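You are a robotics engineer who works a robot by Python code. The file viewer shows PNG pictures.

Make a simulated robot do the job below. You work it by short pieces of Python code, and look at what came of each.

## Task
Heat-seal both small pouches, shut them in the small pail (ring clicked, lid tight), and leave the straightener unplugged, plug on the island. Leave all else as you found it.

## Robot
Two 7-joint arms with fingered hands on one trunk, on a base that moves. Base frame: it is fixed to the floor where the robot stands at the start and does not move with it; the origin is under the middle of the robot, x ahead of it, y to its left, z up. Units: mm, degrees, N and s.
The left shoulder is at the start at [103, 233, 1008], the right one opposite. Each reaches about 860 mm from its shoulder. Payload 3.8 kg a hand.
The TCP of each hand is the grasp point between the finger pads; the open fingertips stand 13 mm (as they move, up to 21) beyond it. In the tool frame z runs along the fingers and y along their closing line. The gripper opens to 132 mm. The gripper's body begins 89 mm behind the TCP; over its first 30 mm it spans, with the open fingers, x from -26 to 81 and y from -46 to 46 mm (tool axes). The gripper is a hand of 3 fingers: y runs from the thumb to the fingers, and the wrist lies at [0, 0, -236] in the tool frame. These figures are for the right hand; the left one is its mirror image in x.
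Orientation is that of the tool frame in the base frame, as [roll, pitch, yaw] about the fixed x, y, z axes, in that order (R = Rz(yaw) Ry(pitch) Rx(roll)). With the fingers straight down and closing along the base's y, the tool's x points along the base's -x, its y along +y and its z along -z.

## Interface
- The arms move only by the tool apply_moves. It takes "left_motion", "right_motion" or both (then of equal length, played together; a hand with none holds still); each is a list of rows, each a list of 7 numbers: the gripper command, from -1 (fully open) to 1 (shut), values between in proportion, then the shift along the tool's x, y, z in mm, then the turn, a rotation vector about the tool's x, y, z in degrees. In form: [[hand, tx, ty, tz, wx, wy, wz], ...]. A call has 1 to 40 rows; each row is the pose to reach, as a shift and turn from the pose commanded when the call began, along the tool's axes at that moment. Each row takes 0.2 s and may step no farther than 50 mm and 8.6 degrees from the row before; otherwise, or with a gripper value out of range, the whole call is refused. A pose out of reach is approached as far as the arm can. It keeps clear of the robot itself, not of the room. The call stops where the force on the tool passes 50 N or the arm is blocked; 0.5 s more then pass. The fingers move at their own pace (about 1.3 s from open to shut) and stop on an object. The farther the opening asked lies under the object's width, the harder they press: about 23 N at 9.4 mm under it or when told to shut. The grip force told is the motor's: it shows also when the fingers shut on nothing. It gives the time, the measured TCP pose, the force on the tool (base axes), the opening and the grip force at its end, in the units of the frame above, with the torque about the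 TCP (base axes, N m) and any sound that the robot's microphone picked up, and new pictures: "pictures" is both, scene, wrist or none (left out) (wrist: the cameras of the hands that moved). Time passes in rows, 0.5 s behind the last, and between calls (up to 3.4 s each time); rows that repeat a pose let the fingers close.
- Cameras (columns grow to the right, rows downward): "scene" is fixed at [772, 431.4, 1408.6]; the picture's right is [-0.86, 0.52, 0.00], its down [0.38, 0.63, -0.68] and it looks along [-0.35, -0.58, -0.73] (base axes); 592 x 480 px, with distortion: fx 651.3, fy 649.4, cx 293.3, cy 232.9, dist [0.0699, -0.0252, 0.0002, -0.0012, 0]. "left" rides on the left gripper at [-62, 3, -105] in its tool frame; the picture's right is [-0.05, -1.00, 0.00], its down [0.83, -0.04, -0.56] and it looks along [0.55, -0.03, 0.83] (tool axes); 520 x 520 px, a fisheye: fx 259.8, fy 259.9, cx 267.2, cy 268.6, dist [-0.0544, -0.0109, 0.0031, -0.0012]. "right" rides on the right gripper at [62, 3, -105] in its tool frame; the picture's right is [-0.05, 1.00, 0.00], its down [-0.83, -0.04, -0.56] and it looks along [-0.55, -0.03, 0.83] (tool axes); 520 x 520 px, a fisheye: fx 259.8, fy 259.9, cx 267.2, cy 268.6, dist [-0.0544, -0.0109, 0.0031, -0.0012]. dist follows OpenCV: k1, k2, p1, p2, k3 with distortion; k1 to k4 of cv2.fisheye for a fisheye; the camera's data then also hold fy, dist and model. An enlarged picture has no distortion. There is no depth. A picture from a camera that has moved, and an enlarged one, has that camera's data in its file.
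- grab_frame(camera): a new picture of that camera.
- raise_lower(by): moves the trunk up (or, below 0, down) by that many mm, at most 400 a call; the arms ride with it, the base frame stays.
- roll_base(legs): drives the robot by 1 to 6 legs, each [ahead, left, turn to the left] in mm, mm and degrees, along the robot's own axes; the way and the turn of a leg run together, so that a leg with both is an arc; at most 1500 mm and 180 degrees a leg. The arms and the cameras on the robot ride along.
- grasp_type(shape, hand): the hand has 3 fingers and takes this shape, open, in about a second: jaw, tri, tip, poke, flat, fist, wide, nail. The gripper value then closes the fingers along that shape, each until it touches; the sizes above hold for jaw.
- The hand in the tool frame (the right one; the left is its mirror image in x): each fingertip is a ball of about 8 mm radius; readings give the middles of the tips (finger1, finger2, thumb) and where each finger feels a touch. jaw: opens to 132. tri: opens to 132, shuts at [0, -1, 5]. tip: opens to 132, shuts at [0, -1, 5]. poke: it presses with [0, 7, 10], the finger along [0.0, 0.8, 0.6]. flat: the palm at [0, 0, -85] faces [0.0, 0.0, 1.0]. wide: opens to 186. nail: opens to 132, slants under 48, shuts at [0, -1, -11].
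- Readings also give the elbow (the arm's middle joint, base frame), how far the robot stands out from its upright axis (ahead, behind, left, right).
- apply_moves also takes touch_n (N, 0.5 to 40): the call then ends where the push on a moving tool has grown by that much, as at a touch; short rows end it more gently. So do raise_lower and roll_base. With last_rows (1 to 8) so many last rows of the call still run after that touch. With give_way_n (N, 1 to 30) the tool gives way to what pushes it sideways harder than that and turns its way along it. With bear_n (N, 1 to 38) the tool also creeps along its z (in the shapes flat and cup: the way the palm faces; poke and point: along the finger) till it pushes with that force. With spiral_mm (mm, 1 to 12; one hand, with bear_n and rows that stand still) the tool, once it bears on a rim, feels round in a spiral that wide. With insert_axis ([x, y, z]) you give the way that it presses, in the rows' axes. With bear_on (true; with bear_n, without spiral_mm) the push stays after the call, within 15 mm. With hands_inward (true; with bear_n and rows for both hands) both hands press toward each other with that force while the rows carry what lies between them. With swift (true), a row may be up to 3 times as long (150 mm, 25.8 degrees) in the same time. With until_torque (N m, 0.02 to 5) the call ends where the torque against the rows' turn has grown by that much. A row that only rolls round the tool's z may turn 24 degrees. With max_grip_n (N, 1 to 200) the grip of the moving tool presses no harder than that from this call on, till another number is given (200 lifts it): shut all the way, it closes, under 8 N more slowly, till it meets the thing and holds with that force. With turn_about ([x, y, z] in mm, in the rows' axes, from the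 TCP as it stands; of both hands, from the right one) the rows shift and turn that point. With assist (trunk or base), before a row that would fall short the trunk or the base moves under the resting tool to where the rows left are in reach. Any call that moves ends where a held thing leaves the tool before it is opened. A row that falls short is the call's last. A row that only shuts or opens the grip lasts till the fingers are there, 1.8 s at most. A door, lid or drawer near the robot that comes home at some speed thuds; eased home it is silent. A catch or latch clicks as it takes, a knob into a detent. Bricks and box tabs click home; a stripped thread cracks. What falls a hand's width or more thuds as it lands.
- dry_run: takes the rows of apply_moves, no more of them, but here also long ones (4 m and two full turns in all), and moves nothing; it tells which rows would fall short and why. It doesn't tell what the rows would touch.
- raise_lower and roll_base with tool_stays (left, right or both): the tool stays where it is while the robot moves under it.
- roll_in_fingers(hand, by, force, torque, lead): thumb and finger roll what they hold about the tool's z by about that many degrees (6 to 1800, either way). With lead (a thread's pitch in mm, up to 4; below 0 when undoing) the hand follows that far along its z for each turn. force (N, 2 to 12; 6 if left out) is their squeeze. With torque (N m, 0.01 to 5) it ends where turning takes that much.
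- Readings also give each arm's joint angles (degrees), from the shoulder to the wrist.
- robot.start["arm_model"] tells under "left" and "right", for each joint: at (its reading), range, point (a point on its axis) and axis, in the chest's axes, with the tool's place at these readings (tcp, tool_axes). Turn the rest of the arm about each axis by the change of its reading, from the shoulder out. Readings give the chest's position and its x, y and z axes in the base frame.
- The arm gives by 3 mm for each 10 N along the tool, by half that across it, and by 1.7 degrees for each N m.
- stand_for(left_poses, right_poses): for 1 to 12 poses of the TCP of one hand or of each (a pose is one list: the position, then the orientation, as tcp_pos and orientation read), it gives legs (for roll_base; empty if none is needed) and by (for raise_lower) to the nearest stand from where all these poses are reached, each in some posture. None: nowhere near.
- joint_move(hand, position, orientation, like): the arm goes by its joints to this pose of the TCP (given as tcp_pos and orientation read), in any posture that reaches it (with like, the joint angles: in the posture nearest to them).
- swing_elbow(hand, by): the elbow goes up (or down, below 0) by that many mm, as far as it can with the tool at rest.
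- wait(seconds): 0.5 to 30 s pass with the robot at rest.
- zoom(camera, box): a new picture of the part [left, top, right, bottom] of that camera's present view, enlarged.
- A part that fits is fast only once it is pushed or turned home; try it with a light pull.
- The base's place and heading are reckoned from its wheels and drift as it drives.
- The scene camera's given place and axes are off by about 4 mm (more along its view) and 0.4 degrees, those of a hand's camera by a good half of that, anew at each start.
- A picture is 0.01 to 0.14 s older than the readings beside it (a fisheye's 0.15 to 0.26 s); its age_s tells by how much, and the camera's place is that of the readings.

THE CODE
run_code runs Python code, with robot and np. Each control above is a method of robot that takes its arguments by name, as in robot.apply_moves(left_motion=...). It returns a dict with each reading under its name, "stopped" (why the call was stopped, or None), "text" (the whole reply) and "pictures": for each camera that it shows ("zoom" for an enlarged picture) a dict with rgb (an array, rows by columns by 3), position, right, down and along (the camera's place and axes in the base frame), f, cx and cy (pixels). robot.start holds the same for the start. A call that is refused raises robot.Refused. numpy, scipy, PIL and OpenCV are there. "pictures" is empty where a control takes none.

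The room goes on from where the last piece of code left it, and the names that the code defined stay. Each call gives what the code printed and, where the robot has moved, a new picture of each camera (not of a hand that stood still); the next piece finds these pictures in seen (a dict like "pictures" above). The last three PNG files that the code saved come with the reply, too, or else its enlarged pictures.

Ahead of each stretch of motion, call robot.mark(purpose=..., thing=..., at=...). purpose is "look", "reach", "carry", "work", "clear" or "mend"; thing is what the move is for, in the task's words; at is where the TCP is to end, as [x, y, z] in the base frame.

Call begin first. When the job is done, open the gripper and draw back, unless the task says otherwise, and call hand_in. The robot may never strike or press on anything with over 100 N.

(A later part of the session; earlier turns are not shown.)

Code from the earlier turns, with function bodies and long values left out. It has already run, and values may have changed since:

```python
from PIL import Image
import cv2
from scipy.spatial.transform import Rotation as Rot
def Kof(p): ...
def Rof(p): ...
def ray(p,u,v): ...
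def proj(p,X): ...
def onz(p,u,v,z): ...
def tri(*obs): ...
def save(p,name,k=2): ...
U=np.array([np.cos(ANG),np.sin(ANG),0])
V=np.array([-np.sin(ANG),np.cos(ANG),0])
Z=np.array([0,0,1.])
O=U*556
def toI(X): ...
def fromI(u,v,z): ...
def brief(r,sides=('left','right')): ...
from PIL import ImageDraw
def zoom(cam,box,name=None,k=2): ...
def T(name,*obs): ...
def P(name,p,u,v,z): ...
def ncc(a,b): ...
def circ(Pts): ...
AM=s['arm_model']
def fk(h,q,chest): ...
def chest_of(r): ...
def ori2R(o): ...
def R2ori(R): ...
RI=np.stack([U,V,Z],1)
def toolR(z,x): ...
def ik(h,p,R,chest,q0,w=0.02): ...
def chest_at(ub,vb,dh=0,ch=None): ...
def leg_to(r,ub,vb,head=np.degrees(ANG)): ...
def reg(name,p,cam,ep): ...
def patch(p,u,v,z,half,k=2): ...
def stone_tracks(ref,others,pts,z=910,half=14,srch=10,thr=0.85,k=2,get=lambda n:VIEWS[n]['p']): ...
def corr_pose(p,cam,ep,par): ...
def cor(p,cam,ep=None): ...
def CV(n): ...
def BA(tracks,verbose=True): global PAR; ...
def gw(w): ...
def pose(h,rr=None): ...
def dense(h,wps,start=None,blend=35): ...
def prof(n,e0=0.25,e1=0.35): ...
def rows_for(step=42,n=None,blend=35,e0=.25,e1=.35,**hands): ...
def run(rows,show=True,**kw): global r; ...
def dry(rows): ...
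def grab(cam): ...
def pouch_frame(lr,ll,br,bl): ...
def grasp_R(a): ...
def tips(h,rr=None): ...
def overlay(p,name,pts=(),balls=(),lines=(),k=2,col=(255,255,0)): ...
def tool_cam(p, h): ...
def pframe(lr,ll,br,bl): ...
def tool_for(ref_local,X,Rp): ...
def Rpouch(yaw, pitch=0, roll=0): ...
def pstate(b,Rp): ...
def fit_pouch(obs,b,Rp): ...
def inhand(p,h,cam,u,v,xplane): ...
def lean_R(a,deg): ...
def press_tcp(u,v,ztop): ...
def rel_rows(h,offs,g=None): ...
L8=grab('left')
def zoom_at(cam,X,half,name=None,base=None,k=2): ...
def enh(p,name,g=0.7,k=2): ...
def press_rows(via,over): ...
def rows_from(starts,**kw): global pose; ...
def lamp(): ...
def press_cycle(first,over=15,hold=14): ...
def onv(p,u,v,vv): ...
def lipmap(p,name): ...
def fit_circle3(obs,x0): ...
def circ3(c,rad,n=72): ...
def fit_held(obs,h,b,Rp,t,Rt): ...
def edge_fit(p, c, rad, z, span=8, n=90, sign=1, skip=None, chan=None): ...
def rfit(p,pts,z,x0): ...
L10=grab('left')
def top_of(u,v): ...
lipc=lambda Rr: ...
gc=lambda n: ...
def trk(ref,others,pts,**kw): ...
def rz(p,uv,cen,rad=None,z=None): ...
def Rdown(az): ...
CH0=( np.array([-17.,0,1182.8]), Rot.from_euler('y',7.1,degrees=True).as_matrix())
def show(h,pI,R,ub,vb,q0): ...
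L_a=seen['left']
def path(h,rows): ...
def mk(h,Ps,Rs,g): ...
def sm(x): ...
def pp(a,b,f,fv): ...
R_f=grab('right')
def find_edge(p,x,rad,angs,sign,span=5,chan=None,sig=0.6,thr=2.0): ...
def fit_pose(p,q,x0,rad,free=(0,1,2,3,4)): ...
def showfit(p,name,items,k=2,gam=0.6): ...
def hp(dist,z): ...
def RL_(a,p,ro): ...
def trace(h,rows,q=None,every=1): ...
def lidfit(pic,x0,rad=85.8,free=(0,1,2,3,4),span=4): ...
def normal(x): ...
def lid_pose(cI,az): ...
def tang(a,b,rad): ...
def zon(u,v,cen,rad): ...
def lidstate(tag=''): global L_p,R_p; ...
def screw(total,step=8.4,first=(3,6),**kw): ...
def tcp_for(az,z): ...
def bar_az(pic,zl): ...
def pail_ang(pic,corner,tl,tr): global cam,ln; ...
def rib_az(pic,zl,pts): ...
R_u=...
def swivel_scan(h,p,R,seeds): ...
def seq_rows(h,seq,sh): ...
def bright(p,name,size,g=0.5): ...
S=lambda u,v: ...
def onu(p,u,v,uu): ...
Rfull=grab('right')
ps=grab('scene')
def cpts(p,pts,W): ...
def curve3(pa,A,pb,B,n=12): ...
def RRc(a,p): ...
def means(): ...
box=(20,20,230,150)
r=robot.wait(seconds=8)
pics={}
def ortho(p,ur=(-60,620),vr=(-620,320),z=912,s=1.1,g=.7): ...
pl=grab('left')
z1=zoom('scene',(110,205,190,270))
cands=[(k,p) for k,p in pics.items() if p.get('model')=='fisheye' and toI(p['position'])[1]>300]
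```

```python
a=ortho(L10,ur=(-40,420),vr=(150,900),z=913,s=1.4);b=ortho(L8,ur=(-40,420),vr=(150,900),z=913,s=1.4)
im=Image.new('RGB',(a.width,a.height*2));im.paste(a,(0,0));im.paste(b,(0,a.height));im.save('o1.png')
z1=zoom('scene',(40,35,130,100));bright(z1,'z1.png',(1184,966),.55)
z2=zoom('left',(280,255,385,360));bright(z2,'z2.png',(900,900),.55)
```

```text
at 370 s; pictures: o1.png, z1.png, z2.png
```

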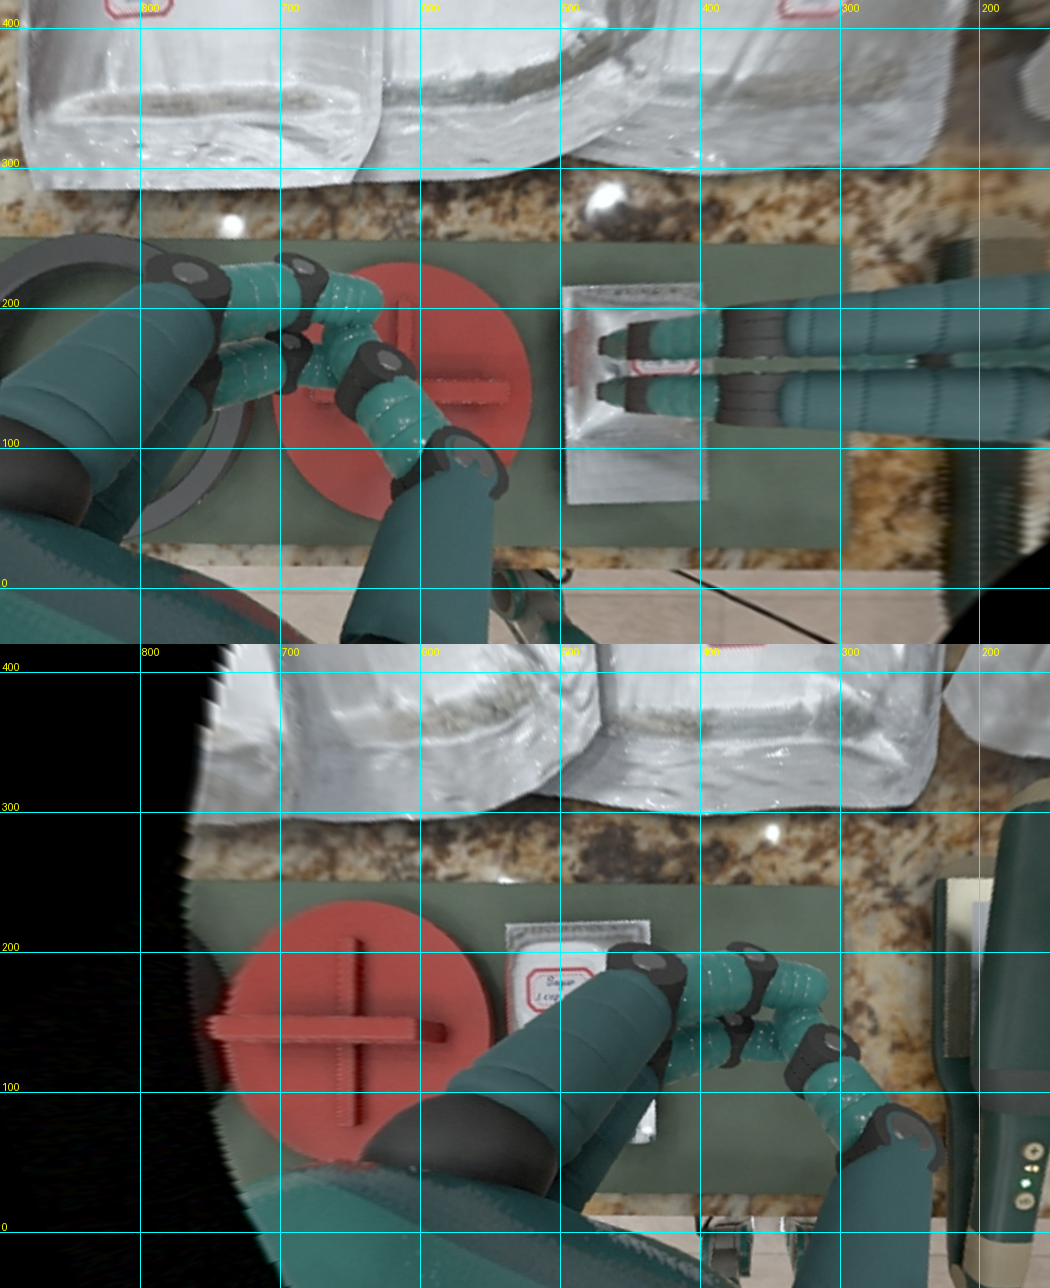

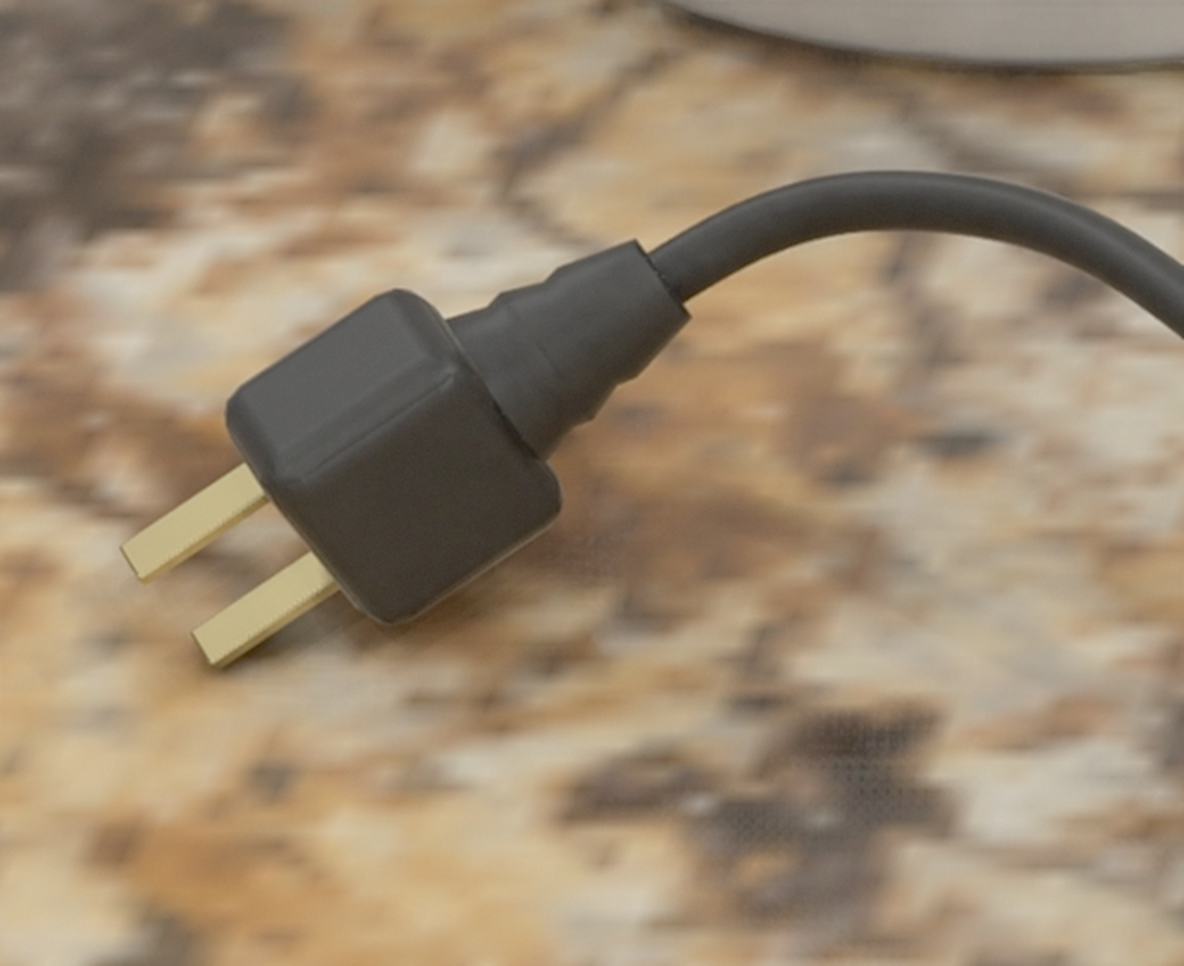

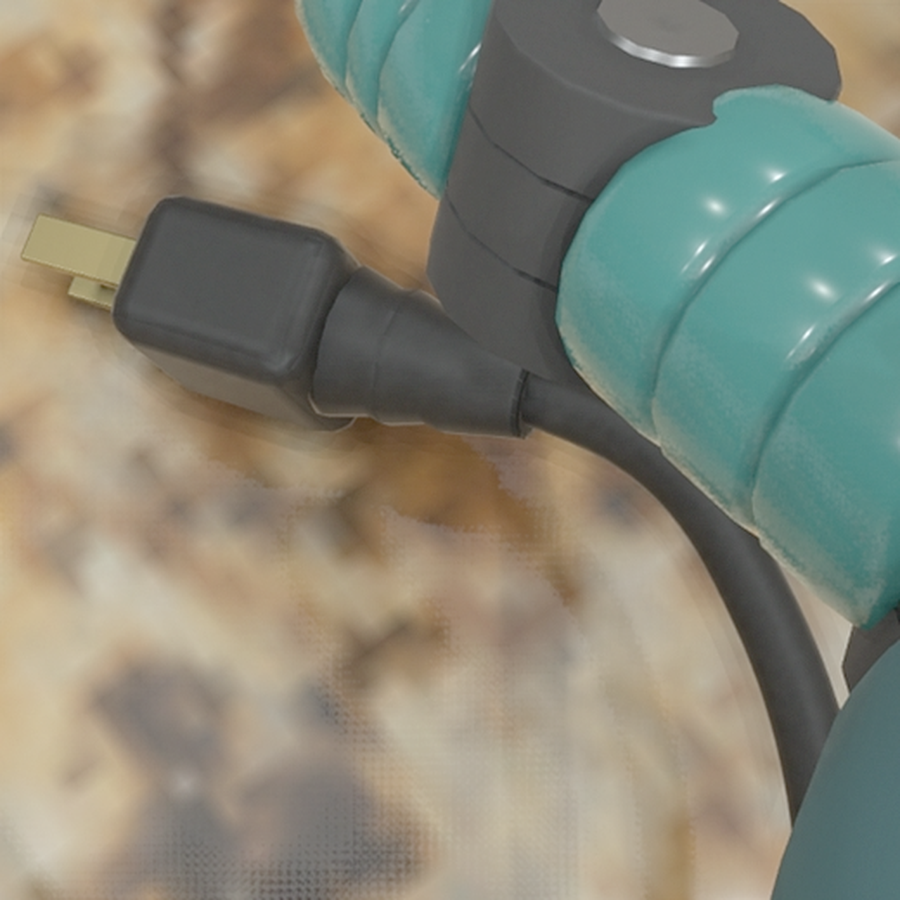

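```python
ortho(pl,ur=(-60,1400),vr=(-700,700),s=.7).save('o1.png')
a=ortho(Rfull,ur=(-1500,700),vr=(-2000,600),z=0,s=.4,g=.8);a.save('o2.png')
bright(R_u,'o3.png',(1040,1040),.7)
P('baseboard',ps,700,35,0);P('baseboard',ps,570,35,0)
```

```text
baseboard [ -351.  -1795.5     0. ]
baseboard [  -75.7 -1794.8     0. ]
at 370 s; pictures: o1.png, o2.png, o3.png
```

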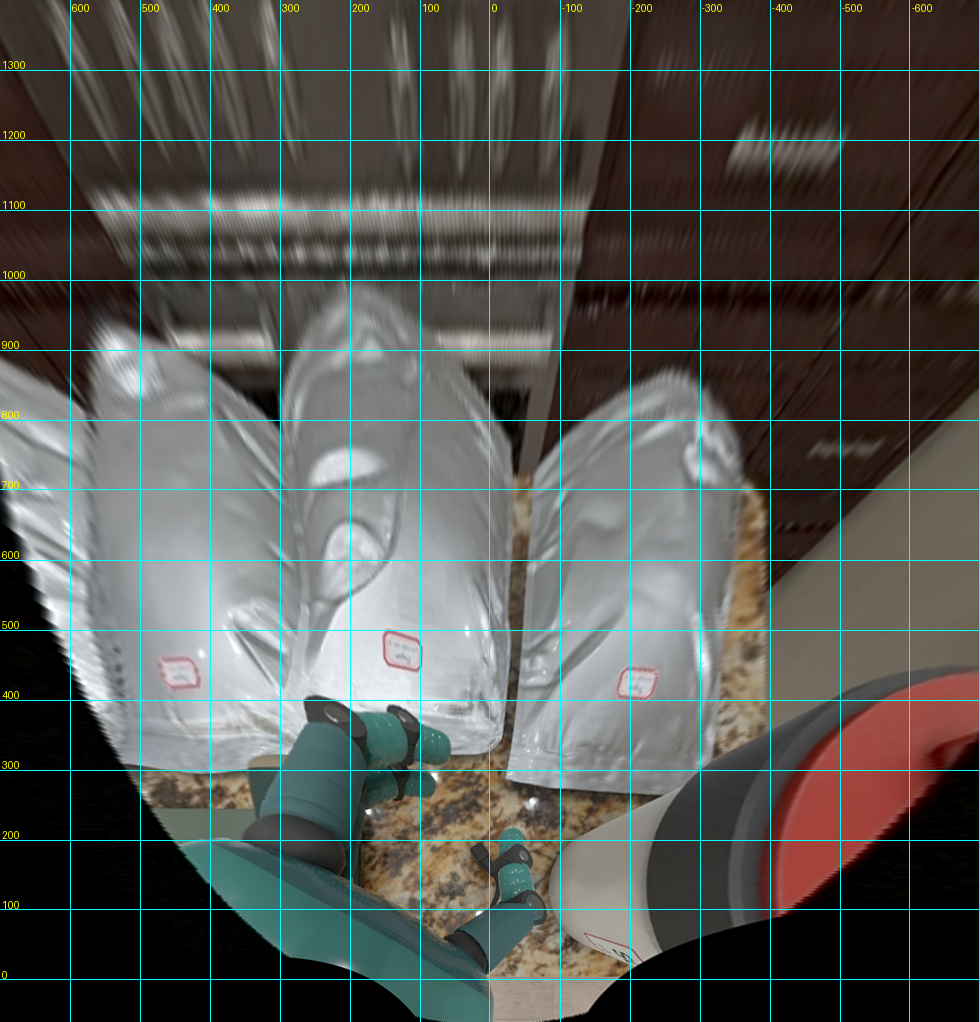

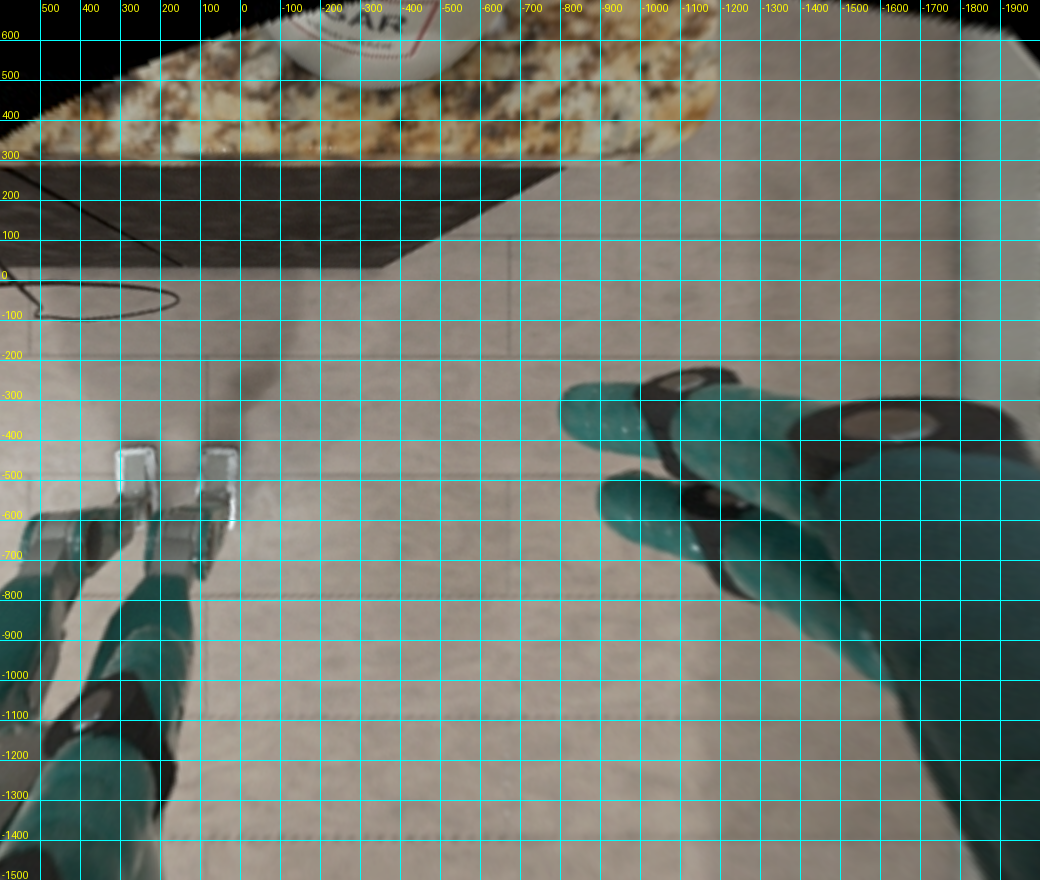

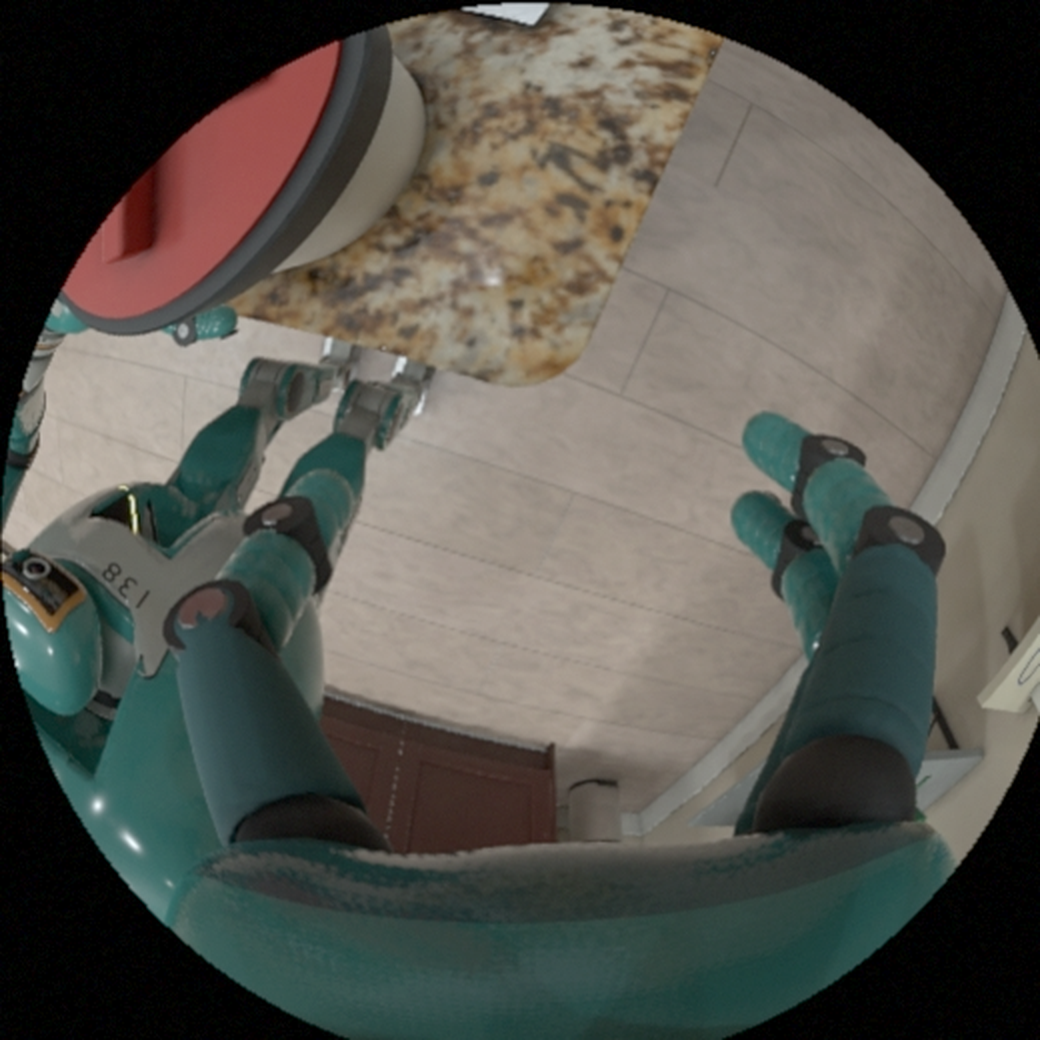

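```python
z1s=dict(z1);z1s['position']=np.array(z1['position'])-4.9*U
k2=520/900*2
for nm,zl_2 in (('raw',z2),('cor',cor(z2,'l'))):
    print(nm)
    Xt=T('top',(z1s,341,388),(zl_2,230*k2,283*k2))
    Xp=T('upper prong',(z1s,134,564),(zl_2,30*k2,238*k2))
    Xe=T('tail',(z1s,665,278),(zl_2,523*k2,403*k2))
    Xf=T('top front',(z1s,257,446),(zl_2,142*k2,260*k2))
    Xr=T('top rear',(z1s,425,329),(zl_2,319*k2,307*k2))
    d=RI.T@(Xp-Xr);print('dir prong-tail',np.round(RI.T@(Xp-Xe),1),'top',np.round(RI.T@(Xf-Xr),1))
P('lower prong',z1s,207,648,913);P('body front bottom',z1s,385,622,912)
for X in (Xt,Xp,Xe): print([round(float(x),1) for x in toI(X)])
```

```text
raw
top [176.   17.7 932.7] [1.4, 1.4]
upper prong [196.7  31.2 921.6] [2.0, 2.0]
tail [147.1   1.8 934.9] [1.7, 1.7]
top front [184.2  23.4 929.9] [1.9, 1.9]
top rear [167.7  12.5 936. ] [1.1, 1.1]
dir prong-tail [ 49.5  29.4 -13.3] top [16.4 10.9 -6.1]
cor
top [174.9  15.3 931.1] [0.5, 0.5]
upper prong [195.8  28.6 919.5] [0.1, 0.1]
tail [145.9  -0.2 934. ] [0.1, 0.1]
top front [183.2  20.9 928. ] [0.0, 0.0]
top rear [166.6  10.2 934.6] [0.8, 0.8]
dir prong-tail [ 49.9  28.8 -14.5] top [16.6 10.7 -6.5]
lower prong [189.   33.4 913. ]
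body front bottom [173.   27.3 912. ]
[174.9, 15.3, 931.1]
[195.8, 28.6, 919.5]
[145.9, -0.2, 934.0]
at 370 s; pictures: none, as the robot has not moved
```

```python
def R2ori(R): return [float(x) for x in Rot.from_matrix(R).as_euler('xyz',degrees=True)]
def plist(pI,R): return [float(x) for x in fromI(*pI)]+R2ori(R)
tr,Rr_=pose('right');rp=[float(x) for x in tr]+R2ori(Rr_)
ql=np.array(r['left_joint angles']);qr=np.array(r['right_joint angles'])
print(AM['left']['range'])
for pit in (90,97):
    o=robot.stand_for(left_poses=[plist((168,12,931),RL_(31,pit,0)),plist((200,0,1040),RL_(10,85,0))],right_poses=[rp]);print(pit,o['text'])
for ub,vb in [(-430,-50),(-400,0),(-380,20),(-380,-50),(-360,60)]:
    for pit in (90,97):
        q=show('left',(168,12,931),RL_(31,pit,0),ub,vb,np.array([90,40,-70,60,-150,80,-60.]))
    show('right',tuple(np.round(toI(tr))),Rr_,ub,vb,qr)
print(np.round(toI(tr-236*Rr_[:,2])))
```

```text
[[-66.0, 170.0], [-23.0, 147.0], [-147.0, 147.0], [2.0, 144.0], [-164.0, 164.0], [-115.0, 115.0], [-172.0, 172.0]]
90 legs: [[150.0, -225.0, 0.0], [0.0, 0.0, -15.0]]
by: 0.0
97 legs: [[150.0, -150.0, 0.0], [0.0, 0.0, -30.0]]
by: 0.0
left (168, 12, 931) base -430 -50 q [  85.   16.  -45.   42. -119.   98.  -23.] err 0.0 0.0 sh [-427.  124. 1180.] elbow [ -87.  166. 1139.]
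left (168, 12, 931) base -430 -50 q [  90.   12.  -42.   24. -117.   98.  -33.] err 0.0 0.0 sh [-427.  124. 1180.] elbow [ -87.  131. 1162.]
right (np.float64(-50.0), np.float64(129.0), np.float64(833.0)) base -430 -50 q [  4.  -8. -50.  98. -39. -31. 147.] err 0.0 0.0 sh [-427. -224. 1180.] elbow [-429. -228.  863.]
left (168, 12, 931) base -400 0 q [  84.   13.  -46.   49. -119.  100.  -14.] err 0.0 0.0 sh [-397.  174. 1180.] elbow [ -60.  202. 1129.]
left (168, 12, 931) base -400 0 q [  86.   11.  -43.   38. -116.  100.  -21.] err 0.0 0.0 sh [-397.  174. 1180.] elbow [ -60.  185. 1141.]
right (np.float64(-50.0), np.float64(129.0), np.float64(833.0)) base -400 0 q [ -3.   0. -51. 109. -36. -31. 144.] err 0.0 0.0 sh [-397. -174. 1180.] elbow [-435. -222.  860.]
left (168, 12, 931) base -380 20 q [  82.   13.  -46.   54. -119.  102.   -9.] err 0.0 0.0 sh [-377.  194. 1180.] elbow [ -42.  220. 1121.]
left (168, 12, 931) base -380 20 q [  84.   11.  -44.   45. -115.  102.  -15.] err 0.0 0.0 sh [-377.  194. 1180.] elbow [ -42.  209. 1130.]
right (np.float64(-50.0), np.float64(129.0), np.float64(833.0)) base -380 20 q [ -7.   3. -51. 113. -35. -30. 143.] err 0.0 0.0 sh [-377. -154. 1180.] elbow [-439. -219.  862.]
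left (168, 12, 931) base -380 -50 q [  78.   24.  -47.   66. -115.  103.  -10.] err 0.0 0.0 sh [-377.  124. 1180.] elbow [ -43.  216. 1112.]
left (168, 12, 931) base -380 -50 q [  79.   22.  -45.   58. -111.  104.  -15.] err 0.0 0.0 sh [-377.  124. 1180.] elbow [ -41.  207. 1117.]
right (np.float64(-50.0), np.float64(129.0), np.float64(833.0)) base -380 -50 q [ -5.  -7. -55. 103. -46. -30. 148.] err 0.0 0.0 sh [-377. -224. 1180.] elbow [-427. -230.  867.]
left (168, 12, 931) base -360 60 q [  83.    8.  -46.   54. -120.  102.   -5.] err 0.0 0.0 sh [-357.  234. 1180.] elbow [ -27.  234. 1119.]
left (168, 12, 931) base -360 60 q [  85.    7.  -44.   46. -116.  102.  -10.] err 0.0 0.0 sh [-357.  234. 1180.] elbow [ -26.  227. 1127.]
right (np.float64(-50.0), np.float64(129.0), np.float64(833.0)) base -360 60 q [-12.  10. -50. 120. -33. -28. 141.] err 0.0 0.0 sh [-357. -114. 1180.] elbow [-445. -214.  870.]
[-240.    2.  894.]
at 370 s; pictures: scene
```

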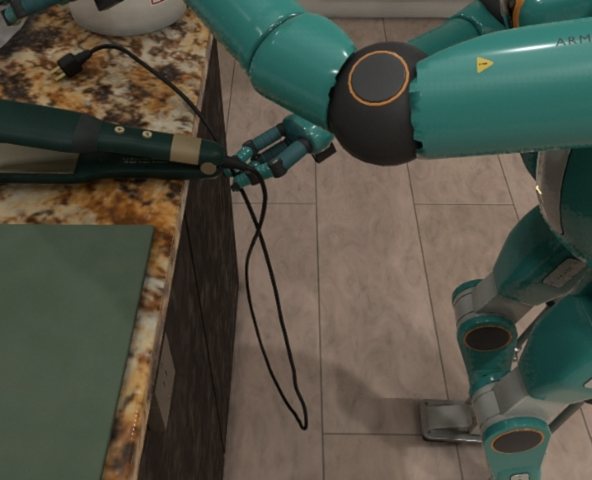

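```python
for ang in (25,35,45):
    Rn_=Rr_@Rot.from_euler('x',ang,degrees=True).as_matrix()
    print(ang,'z',np.round(RI.T@Rn_[:,2],2),'wrist',np.round(toI(tr-236*Rn_[:,2])),'cam',np.round(toI(tr+Rn_@np.array([62,3,-105]))),'knuckle',np.round(toI(tr+Rn_@np.array([12,48,-35]))))
    o=robot.stand_for(left_poses=[plist((168,12,931),RL_(31,95,0)),plist((200,0,1040),RL_(10,85,0))],right_poses=[[float(x) for x in tr]+R2ori(Rn_)]);print(o['text'].replace('\n',' '))
    q=show('right',tuple(int(x) for x in toI(tr)),Rn_,-529,151,qr)
    q=show('right',tuple(int(x) for x in toI(tr)),Rn_,-400,-20,q)
    n=int(np.ceil(ang/6));dry({'right_motion':[[1,0,0,0,ang*(i+1)/n,0,0] for i in range(n)]})
```

```text
25 z [ 0.6  0.8 -0.1] wrist [-181.  -67.  846.] cam [-79.  26. 891.] knuckle [-30.  73. 822.]
legs: [[225.0, -225.0, 0.0]] by: 0.0
right (-49, 128, 832) base -529 151 q [ 27.  39. -50.  91.  -2.  14. 160.] err 0.0 0.0 sh [-526.  -23. 1180.] elbow [-388. -262.  938.]
right (-49, 128, 832) base -400 -20 q [ 13.  15. -54. 101. -16.  -6. 148.] err 0.0 0.0 sh [-397. -194. 1180.] elbow [-340. -320.  866.]
5 rows: every row is in reach
right fingertips at the last pose, as now bent (base frame): [[510.0, -160.0, 839.0], [505.0, -149.0, 818.0], [500.0, -140.0, 838.0]]
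35 z [0.4 0.9 0. ] wrist [-150.  -85.  826.] cam [-65.  19. 882.] knuckle [-21.  77. 818.]
legs: [[225.0, -225.0, 0.0]] by: 0.0
right (-49, 128, 832) base -529 151 q [ 31.  38. -52.  81.  -5.  31. 166.] err 0.0 0.0 sh [-526.  -23. 1180.] elbow [-367. -253.  944.]
right (-49, 128, 832) base -400 -20 q [ 20.  19. -57.  95. -15.   8. 154.] err 0.0 0.0 sh [-397. -194. 1180.] elbow [-303. -337.  878.]
6 rows: every row is in reach
right fingertips at the last pose, as now bent (base frame): [[511.0, -159.0, 840.0], [505.0, -148.0, 819.0], [497.0, -141.0, 839.0]]
45 z [0.3 0.9 0.1] wrist [-116.  -96.  806.] cam [-50.  14. 873.] knuckle [-13.  83. 816.]
legs: [[225.0, -225.0, 0.0]] by: 0.0
right (-49, 128, 832) base -529 151 q [ 36.  34. -53.  67.  -8.  49. 168.] err 0.0 0.0 sh [-526.  -23. 1180.] elbow [-344. -230.  945.]
right (-49, 128, 832) base -400 -20 q [ 25.  20. -58.  86. -15.  23. 159.] err 0.0 0.0 sh [-397. -194. 1180.] elbow [-274. -337.  888.]
8 rows: every row is in reach
right fingertips at the last pose, as now bent (base frame): [[511.0, -157.0, 840.0], [506.0, -146.0, 820.0], [495.0, -141.0, 839.0]]
at 370 s; pictures: scene
```

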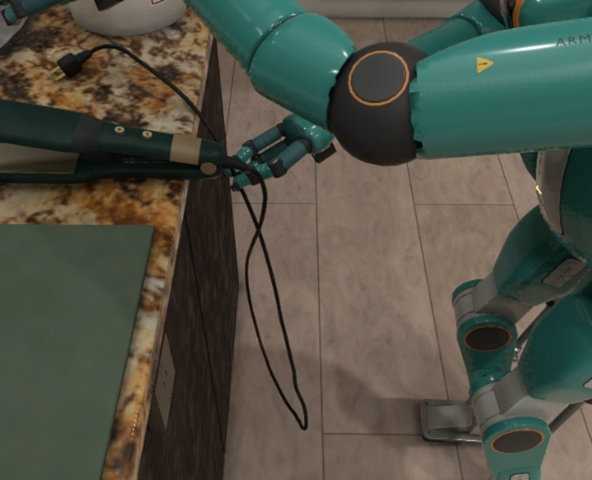

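```python
tl,Rl_=pose('left')
def sh2(h,pI,R,ub,vb,dh,q0):
    ch=chest_at(ub,vb,dh,ch=CH0);q,e,a=ik(h,fromI(*pI),R,ch,q0);_,_,pts=fk(h,q,ch)
    print(h,np.round(pI),'base',round(ub),round(vb),round(dh),'q',np.round(q),'err',round(e,1),round(a,1),'elbow',np.round(toI(pts[3])));return q
q=ql
for f in (.33,.66,1): q=sh2('left',toI(tl),Rl_,-529+f*139,151-f*201,0,q)
q=sh2('left',(170,20,1010),RL_(5,65,5),-390,-50,0,q)
q=sh2('left',(168,12,970),RL_(31,93,0),-390,-50,0,q)
qg=sh2('left',(168,12,931),RL_(31,93,0),-390,-50,0,q)
for pI,R in [((240,-10,1030),RL_(10,78,0)),((290,-20,1040),RL_(0,65,0)),((300,0,1040),RL_(-10,60,0))]:
    q=sh2('left',pI,R,-390,-50,0,qg)
for ub,vb,dh in [(100,-780,30),(130,-800,45),(50,-740,30)]:
    sh2('left',(610,-330,931),RL_(25,90,0),ub,vb,dh,qg)
```

```text
left [ 179.   40. 1026.] base -483 85 0 q [  71.   25.  -46.   84. -150.   60.  -66.] err 0.0 0.0 elbow [-160.  369. 1077.]
left [ 179.   40. 1026.] base -437 18 0 q [  63.   36.  -43.  102. -148.   65.  -64.] err 0.0 0.0 elbow [-141.  375. 1062.]
left [ 179.   40. 1026.] base -390 -50 0 q [  54.   48.  -38.  117. -144.   66.  -64.] err 0.0 0.0 elbow [-137.  376. 1059.]
left [ 170   20 1010] base -390 -50 0 q [  73.   28.  -40.   92. -135.  107.  -33.] err 0.0 0.0 elbow [ -62.  248. 1098.]
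left [168  12 970] base -390 -50 0 q [  79.   17.  -31.   58. -127.  113.  -18.] err 0.0 0.0 elbow [ -52.  184. 1112.]
left [168  12 931] base -390 -50 0 q [  75.   16.  -32.   58. -128.  109.  -18.] err 0.0 0.0 elbow [ -58.  185. 1092.]
left [ 240  -10 1030] base -390 -50 0 q [  91.   14.  -37.   45. -131.  101.  -43.] err 0.0 0.0 elbow [ -44.  146. 1178.]
left [ 290  -20 1040] base -390 -50 0 q [  91.   15.  -40.   46. -135.   89.  -51.] err 0.0 0.0 elbow [ -44.  150. 1176.]
left [ 300    0 1040] base -390 -50 0 q [  85.   21.  -39.   56. -134.   85.  -60.] err 0.0 0.0 elbow [ -44.  193. 1155.]
left [ 610 -330  931] base 100 -780 30 q [  94.   14.  -54.   11. -110.   85.  -81.] err 11.3 3.8 elbow [ 306. -447. 1182.]
left [ 610 -330  931] base 130 -800 45 q [ 98.   4. -68.  11. -97.  78. -84.] err 29.1 9.6 elbow [ 276. -482. 1182.]
left [ 610 -330  931] base 50 -740 30 q [ 96.  10. -66.  11. -99.  79. -76.] err 26.1 8.7 elbow [ 264. -432. 1182.]
at 370 s; pictures: none, as the robot has not moved
```

```python
robot.mark(purpose='mend',thing="plug (the hanging cord would drag it off)",at=[float(x) for x in fromI(168,12,931)])
rows={'right_motion':[[1,0,0,0,a,0,0] for a in (3,9,16,22,25)]}
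run(rows);print(r['right_fingertips'])
z_a=zoom('scene',box,'zA.png')
ok=r['stopped'] is None and r['right_fingertips'][0][1]-r['right_fingertips'][2][1]>16.5
bright(grab('right'),'r.png',(780,780),.7)
```

```text
t 371.7 stopped None
right I [-49.6 129.4 832.7] pos [499.9, -152.5, 832.7] ori [-96.2, -60.5, -59.5] F [0.4, 0.5, -0.7] T [-0.06, 0.02, -0.01] w 0.0 gf 9.0 
   q [28.0, 40.3, -51.9, 92.3, 7.3, 14.2, 152.6] elbow [-382.  -264.8  941.9]
base [101.5, 115.2, -31.1] chest [89.9, 125.5, 1181.5] trunk [-479.0, 2.0]
[[11.5, 6.4, 5.5], [-11.7, 6.5, 6.9], [0.0, -11.5, 4.6]]
at 372 s; pictures: scene, right, zA.png, r.png
```

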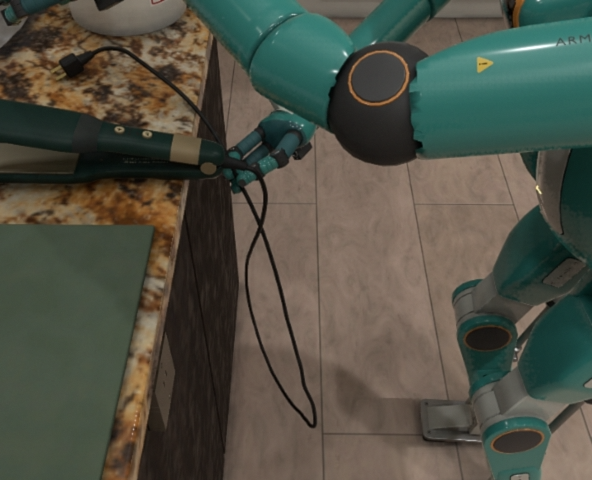

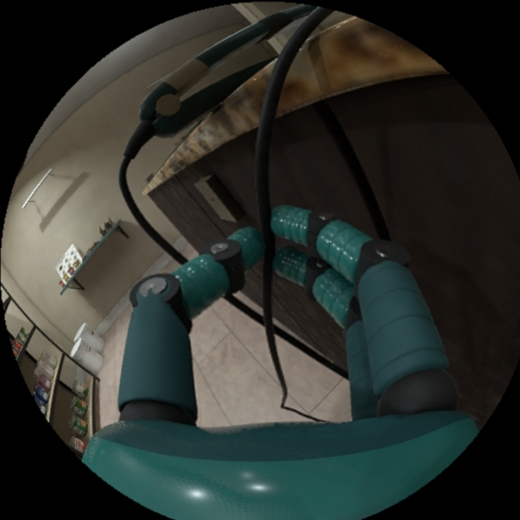

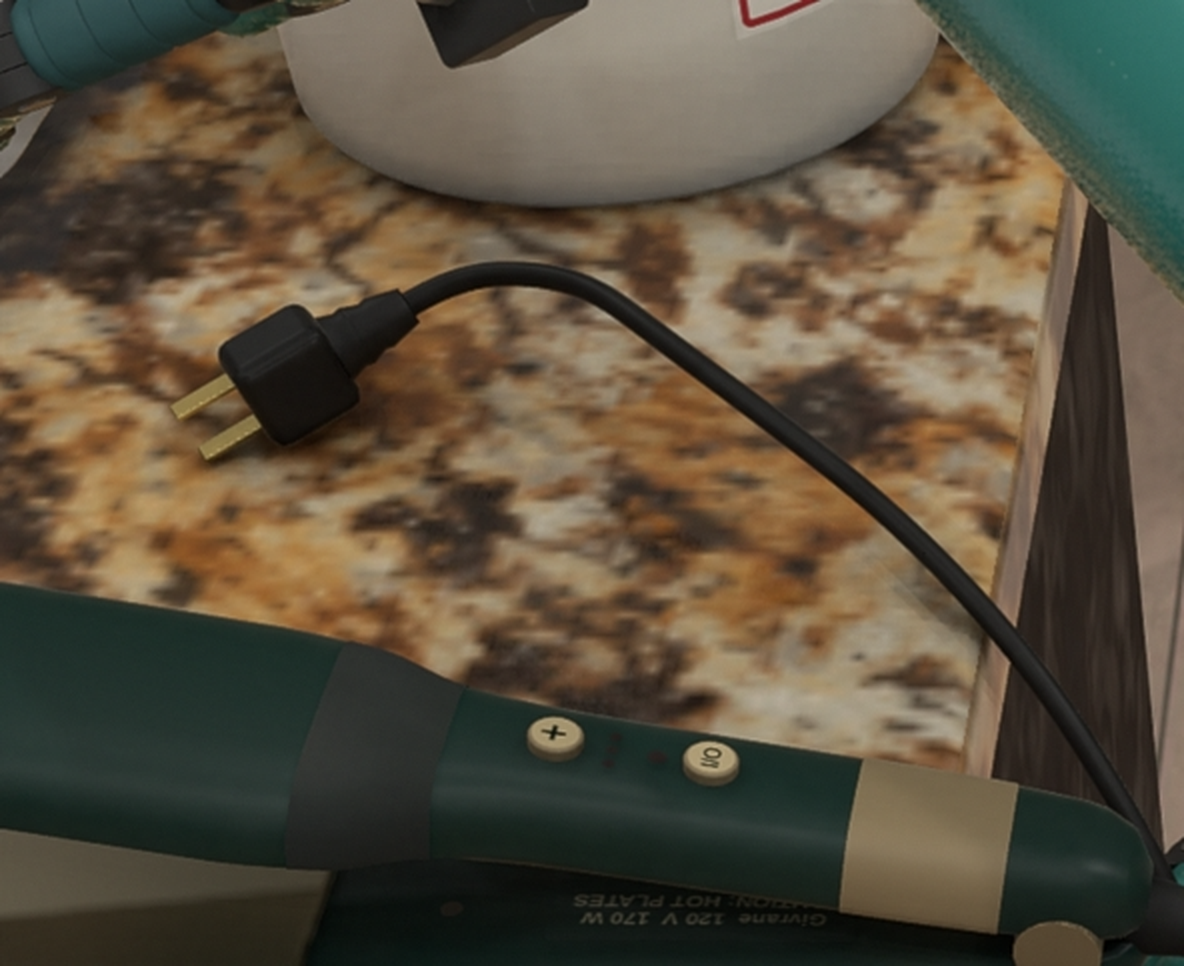

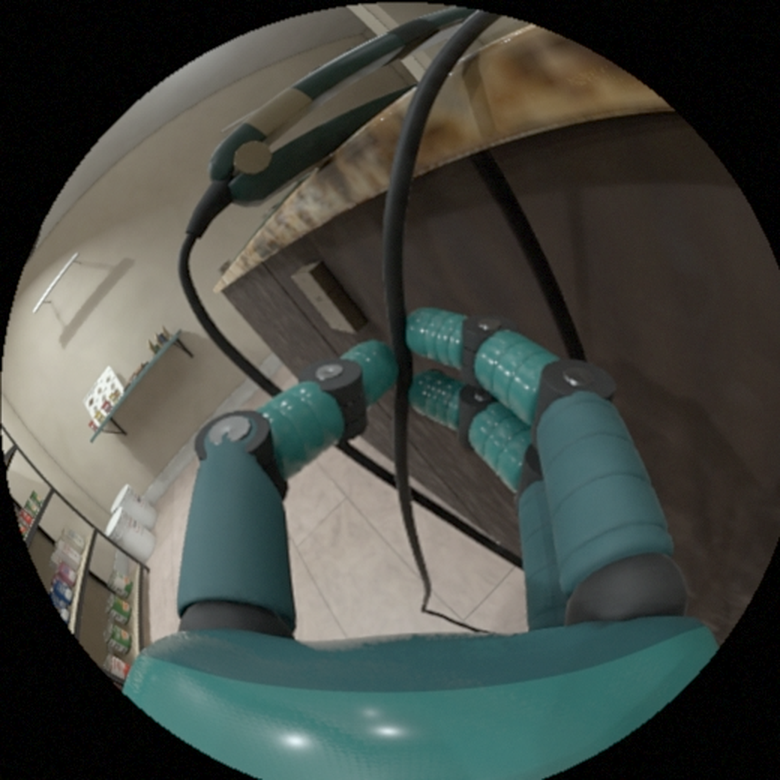

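```python
leg=leg_to(r,-385,-50);print(leg)
r=robot.roll_base(legs=[leg],tool_stays='both');brief(r);print(r['right_fingertips'])
print([l for l in r['text'].splitlines() if any(k in l.lower() for k in ('short','sound','bump','heard'))])
z1=zoom('scene',(40,35,130,100));bright(z1,'z1.png',(1184,966),.55)
pl=grab('left');bright(pl,'l.png',(780,780),.7);bright(grab('right'),'r.png',(780,780),.7)
```

```text
[143.76978519866097, -201.41618147620966, -0.1999999999999993]
t 377.1 stopped None
left I [ 177.6   37.6 1026.1] pos [646.4, -349.0, 1026.1] ori [158.2, 54.2, 95.5] F [0.4, 0.3, 0.9] T [0.02, 0.0, -0.02] w 55.4 gf 0.0 
   q [54.5, 47.7, -38.0, 118.0, -144.4, 66.7, -63.3] elbow [-134.8  376.4 1057.3]
right I [-51.1 128.6 832.6] pos [498.2, -152.4, 832.6] ori [-96.4, -60.4, -59.6] F [-0.8, 1.2, -0.6] T [0.01, -0.01, -0.01] w 0.0 gf 7.9 
   q [10.1, 9.4, -53.9, 99.6, -4.9, -6.5, 131.4] elbow [-346.4 -317.3  857.9]
base [120.7, -130.7, -31.3] chest [109.0, -121.9, 1182.0] trunk [-479.0, 2.0]
[[11.5, 6.4, 5.5], [-11.7, 6.5, 6.9], [0.0, -11.5, 4.6]]
[]
at 378 s; pictures: scene, z1.png, l.png, r.png
```

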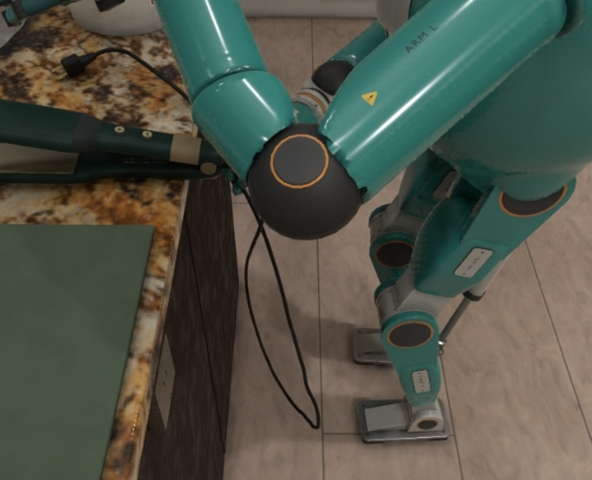

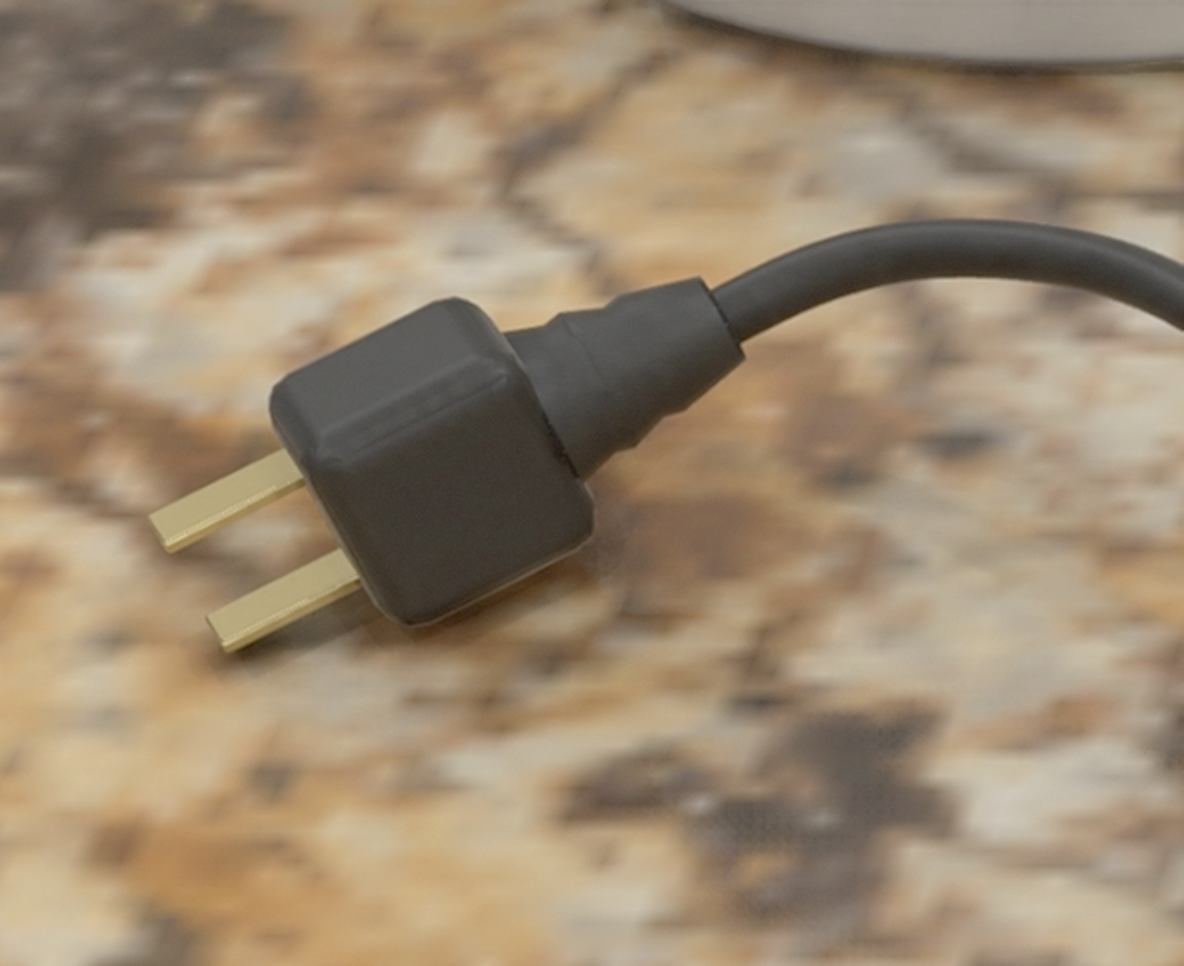

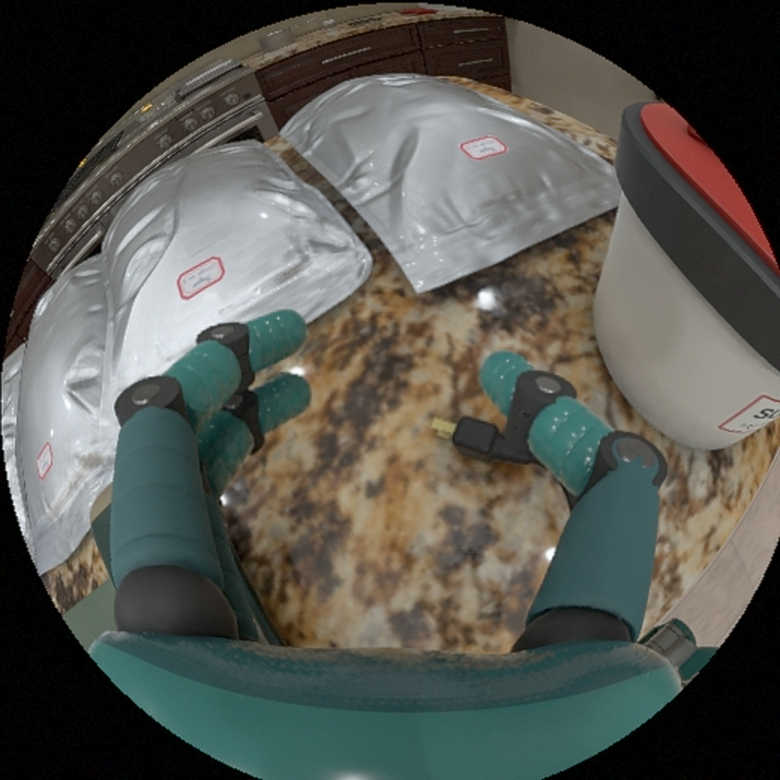

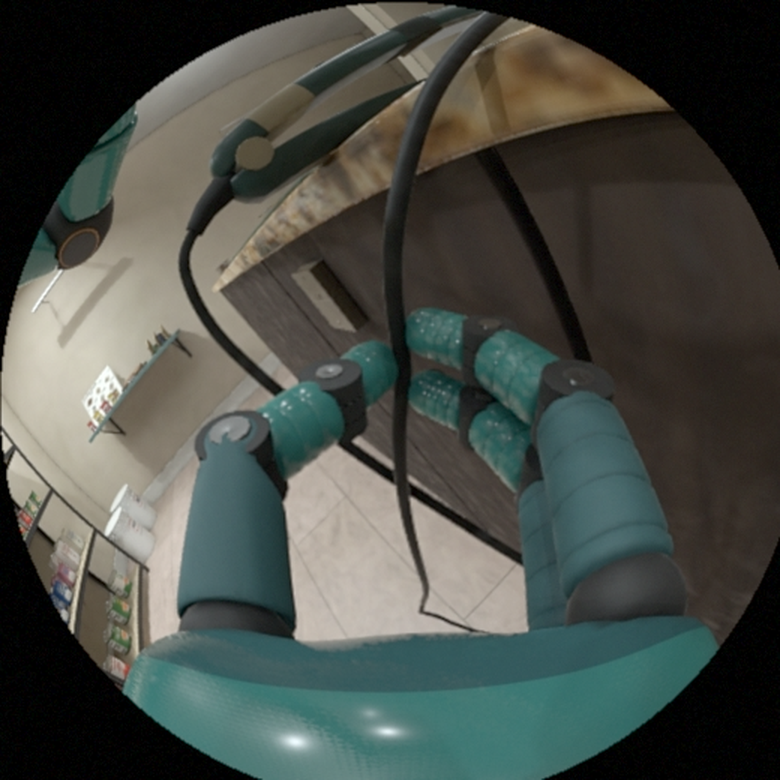

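```python
z2=zoom('left',(275,255,380,360));bright(z2,'z2.png',(1040,1040),.55)
for pit in (84,90,95):
    Rg=RL_(29,pit,0);Pg=fromI(165,12,931);Pp=Pg-32*Rg[:,2]
    rows=rows_for(step=38,left=[(fromI(160,22,995),RL_(17,pit-14,3),gw(48)),(Pp,Rg,gw(42))])
    print(pit);dry(rows);trace('left',rows,every=5)
```

```text
84
16 rows: every row is in reach
left fingertips at the last pose, as now bent (base frame): [[634.0, -328.0, 958.0], [610.0, -327.0, 957.0], [619.0, -401.0, 959.0]]
1 [ 177.   37. 1025.] [  55.   47.  -38.  118. -145.   70.  -61.] 0.0 el [-126.  372. 1055.] wr [   1.  121. 1158.] clear 41
6 [ 169.   30. 1011.] [  64.   35.  -39.  110. -144.   97.  -40.] 0.0 el [ -82.  302. 1063.] wr [  20.   52. 1192.] clear 27
11 [161.  21. 992.] [  72.   22.  -35.   88. -139.  115.  -22.] 0.0 el [ -57.  223. 1078.] wr [  87.   -1. 1215.] clear 23
16 [162.  10. 963.] [  74.   17.  -32.   73. -134.  115.  -13.] 0.0 el [ -53.  195. 1083.] wr [ 140.   -2. 1198.] clear 33
90
16 rows: every row is in reach
left fingertips at the last pose, as now bent (base frame): [[637.0, -329.0, 957.0], [613.0, -328.0, 958.0], [622.0, -401.0, 959.0]]
1 [ 177.   37. 1025.] [  55.   47.  -38.  118. -145.   70.  -61.] 0.0 el [-125.  372. 1056.] wr [   1.  121. 1158.] clear 41
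6 [ 169.   30. 1011.] [  65.   35.  -39.  108. -141.   97.  -41.] 0.0 el [ -79.  301. 1070.] wr [  29.   54. 1199.] clear 28
11 [161.  21. 992.] [  74.   22.  -35.   84. -133.  115.  -23.] 0.0 el [ -52.  222. 1090.] wr [ 107.    6. 1222.] clear 25
16 [165.  12. 963.] [  76.   17.  -31.   66. -129.  114.  -16.] 0.0 el [ -49.  192. 1094.] wr [ 165.   12. 1199.] clear 38
95
17 rows: every row is in reach
left fingertips at the last pose, as now bent (base frame): [[639.0, -329.0, 956.0], [615.0, -328.0, 959.0], [624.0, -401.0, 959.0]]
1 [ 177.   37. 1025.] [  55.   47.  -38.  118. -144.   70.  -61.] 0.0 el [-125.  372. 1056.] wr [   2.  121. 1159.] clear 41
6 [ 170.   31. 1012.] [  66.   36.  -39.  108. -138.   96.  -43.] 0.0 el [ -79.  306. 1073.] wr [  32.   60. 1202.] clear 28
11 [161.  23. 997.] [  75.   24.  -35.   83. -130.  113.  -27.] 0.0 el [ -51.  229. 1097.] wr [ 111.   14. 1227.] clear 24
16 [167.  14. 966.] [  78.   18.  -31.   61. -126.  114.  -19.] 0.0 el [ -46.  191. 1104.] wr [ 180.   22. 1201.] clear 39
17 [167.  13. 963.] [  78.   17.  -30.   59. -125.  114.  -19.] 0.0 el [ -46.  188. 1105.] wr [ 185.   23. 1198.] clear 40
at 378 s; pictures: scene, z2.png
```

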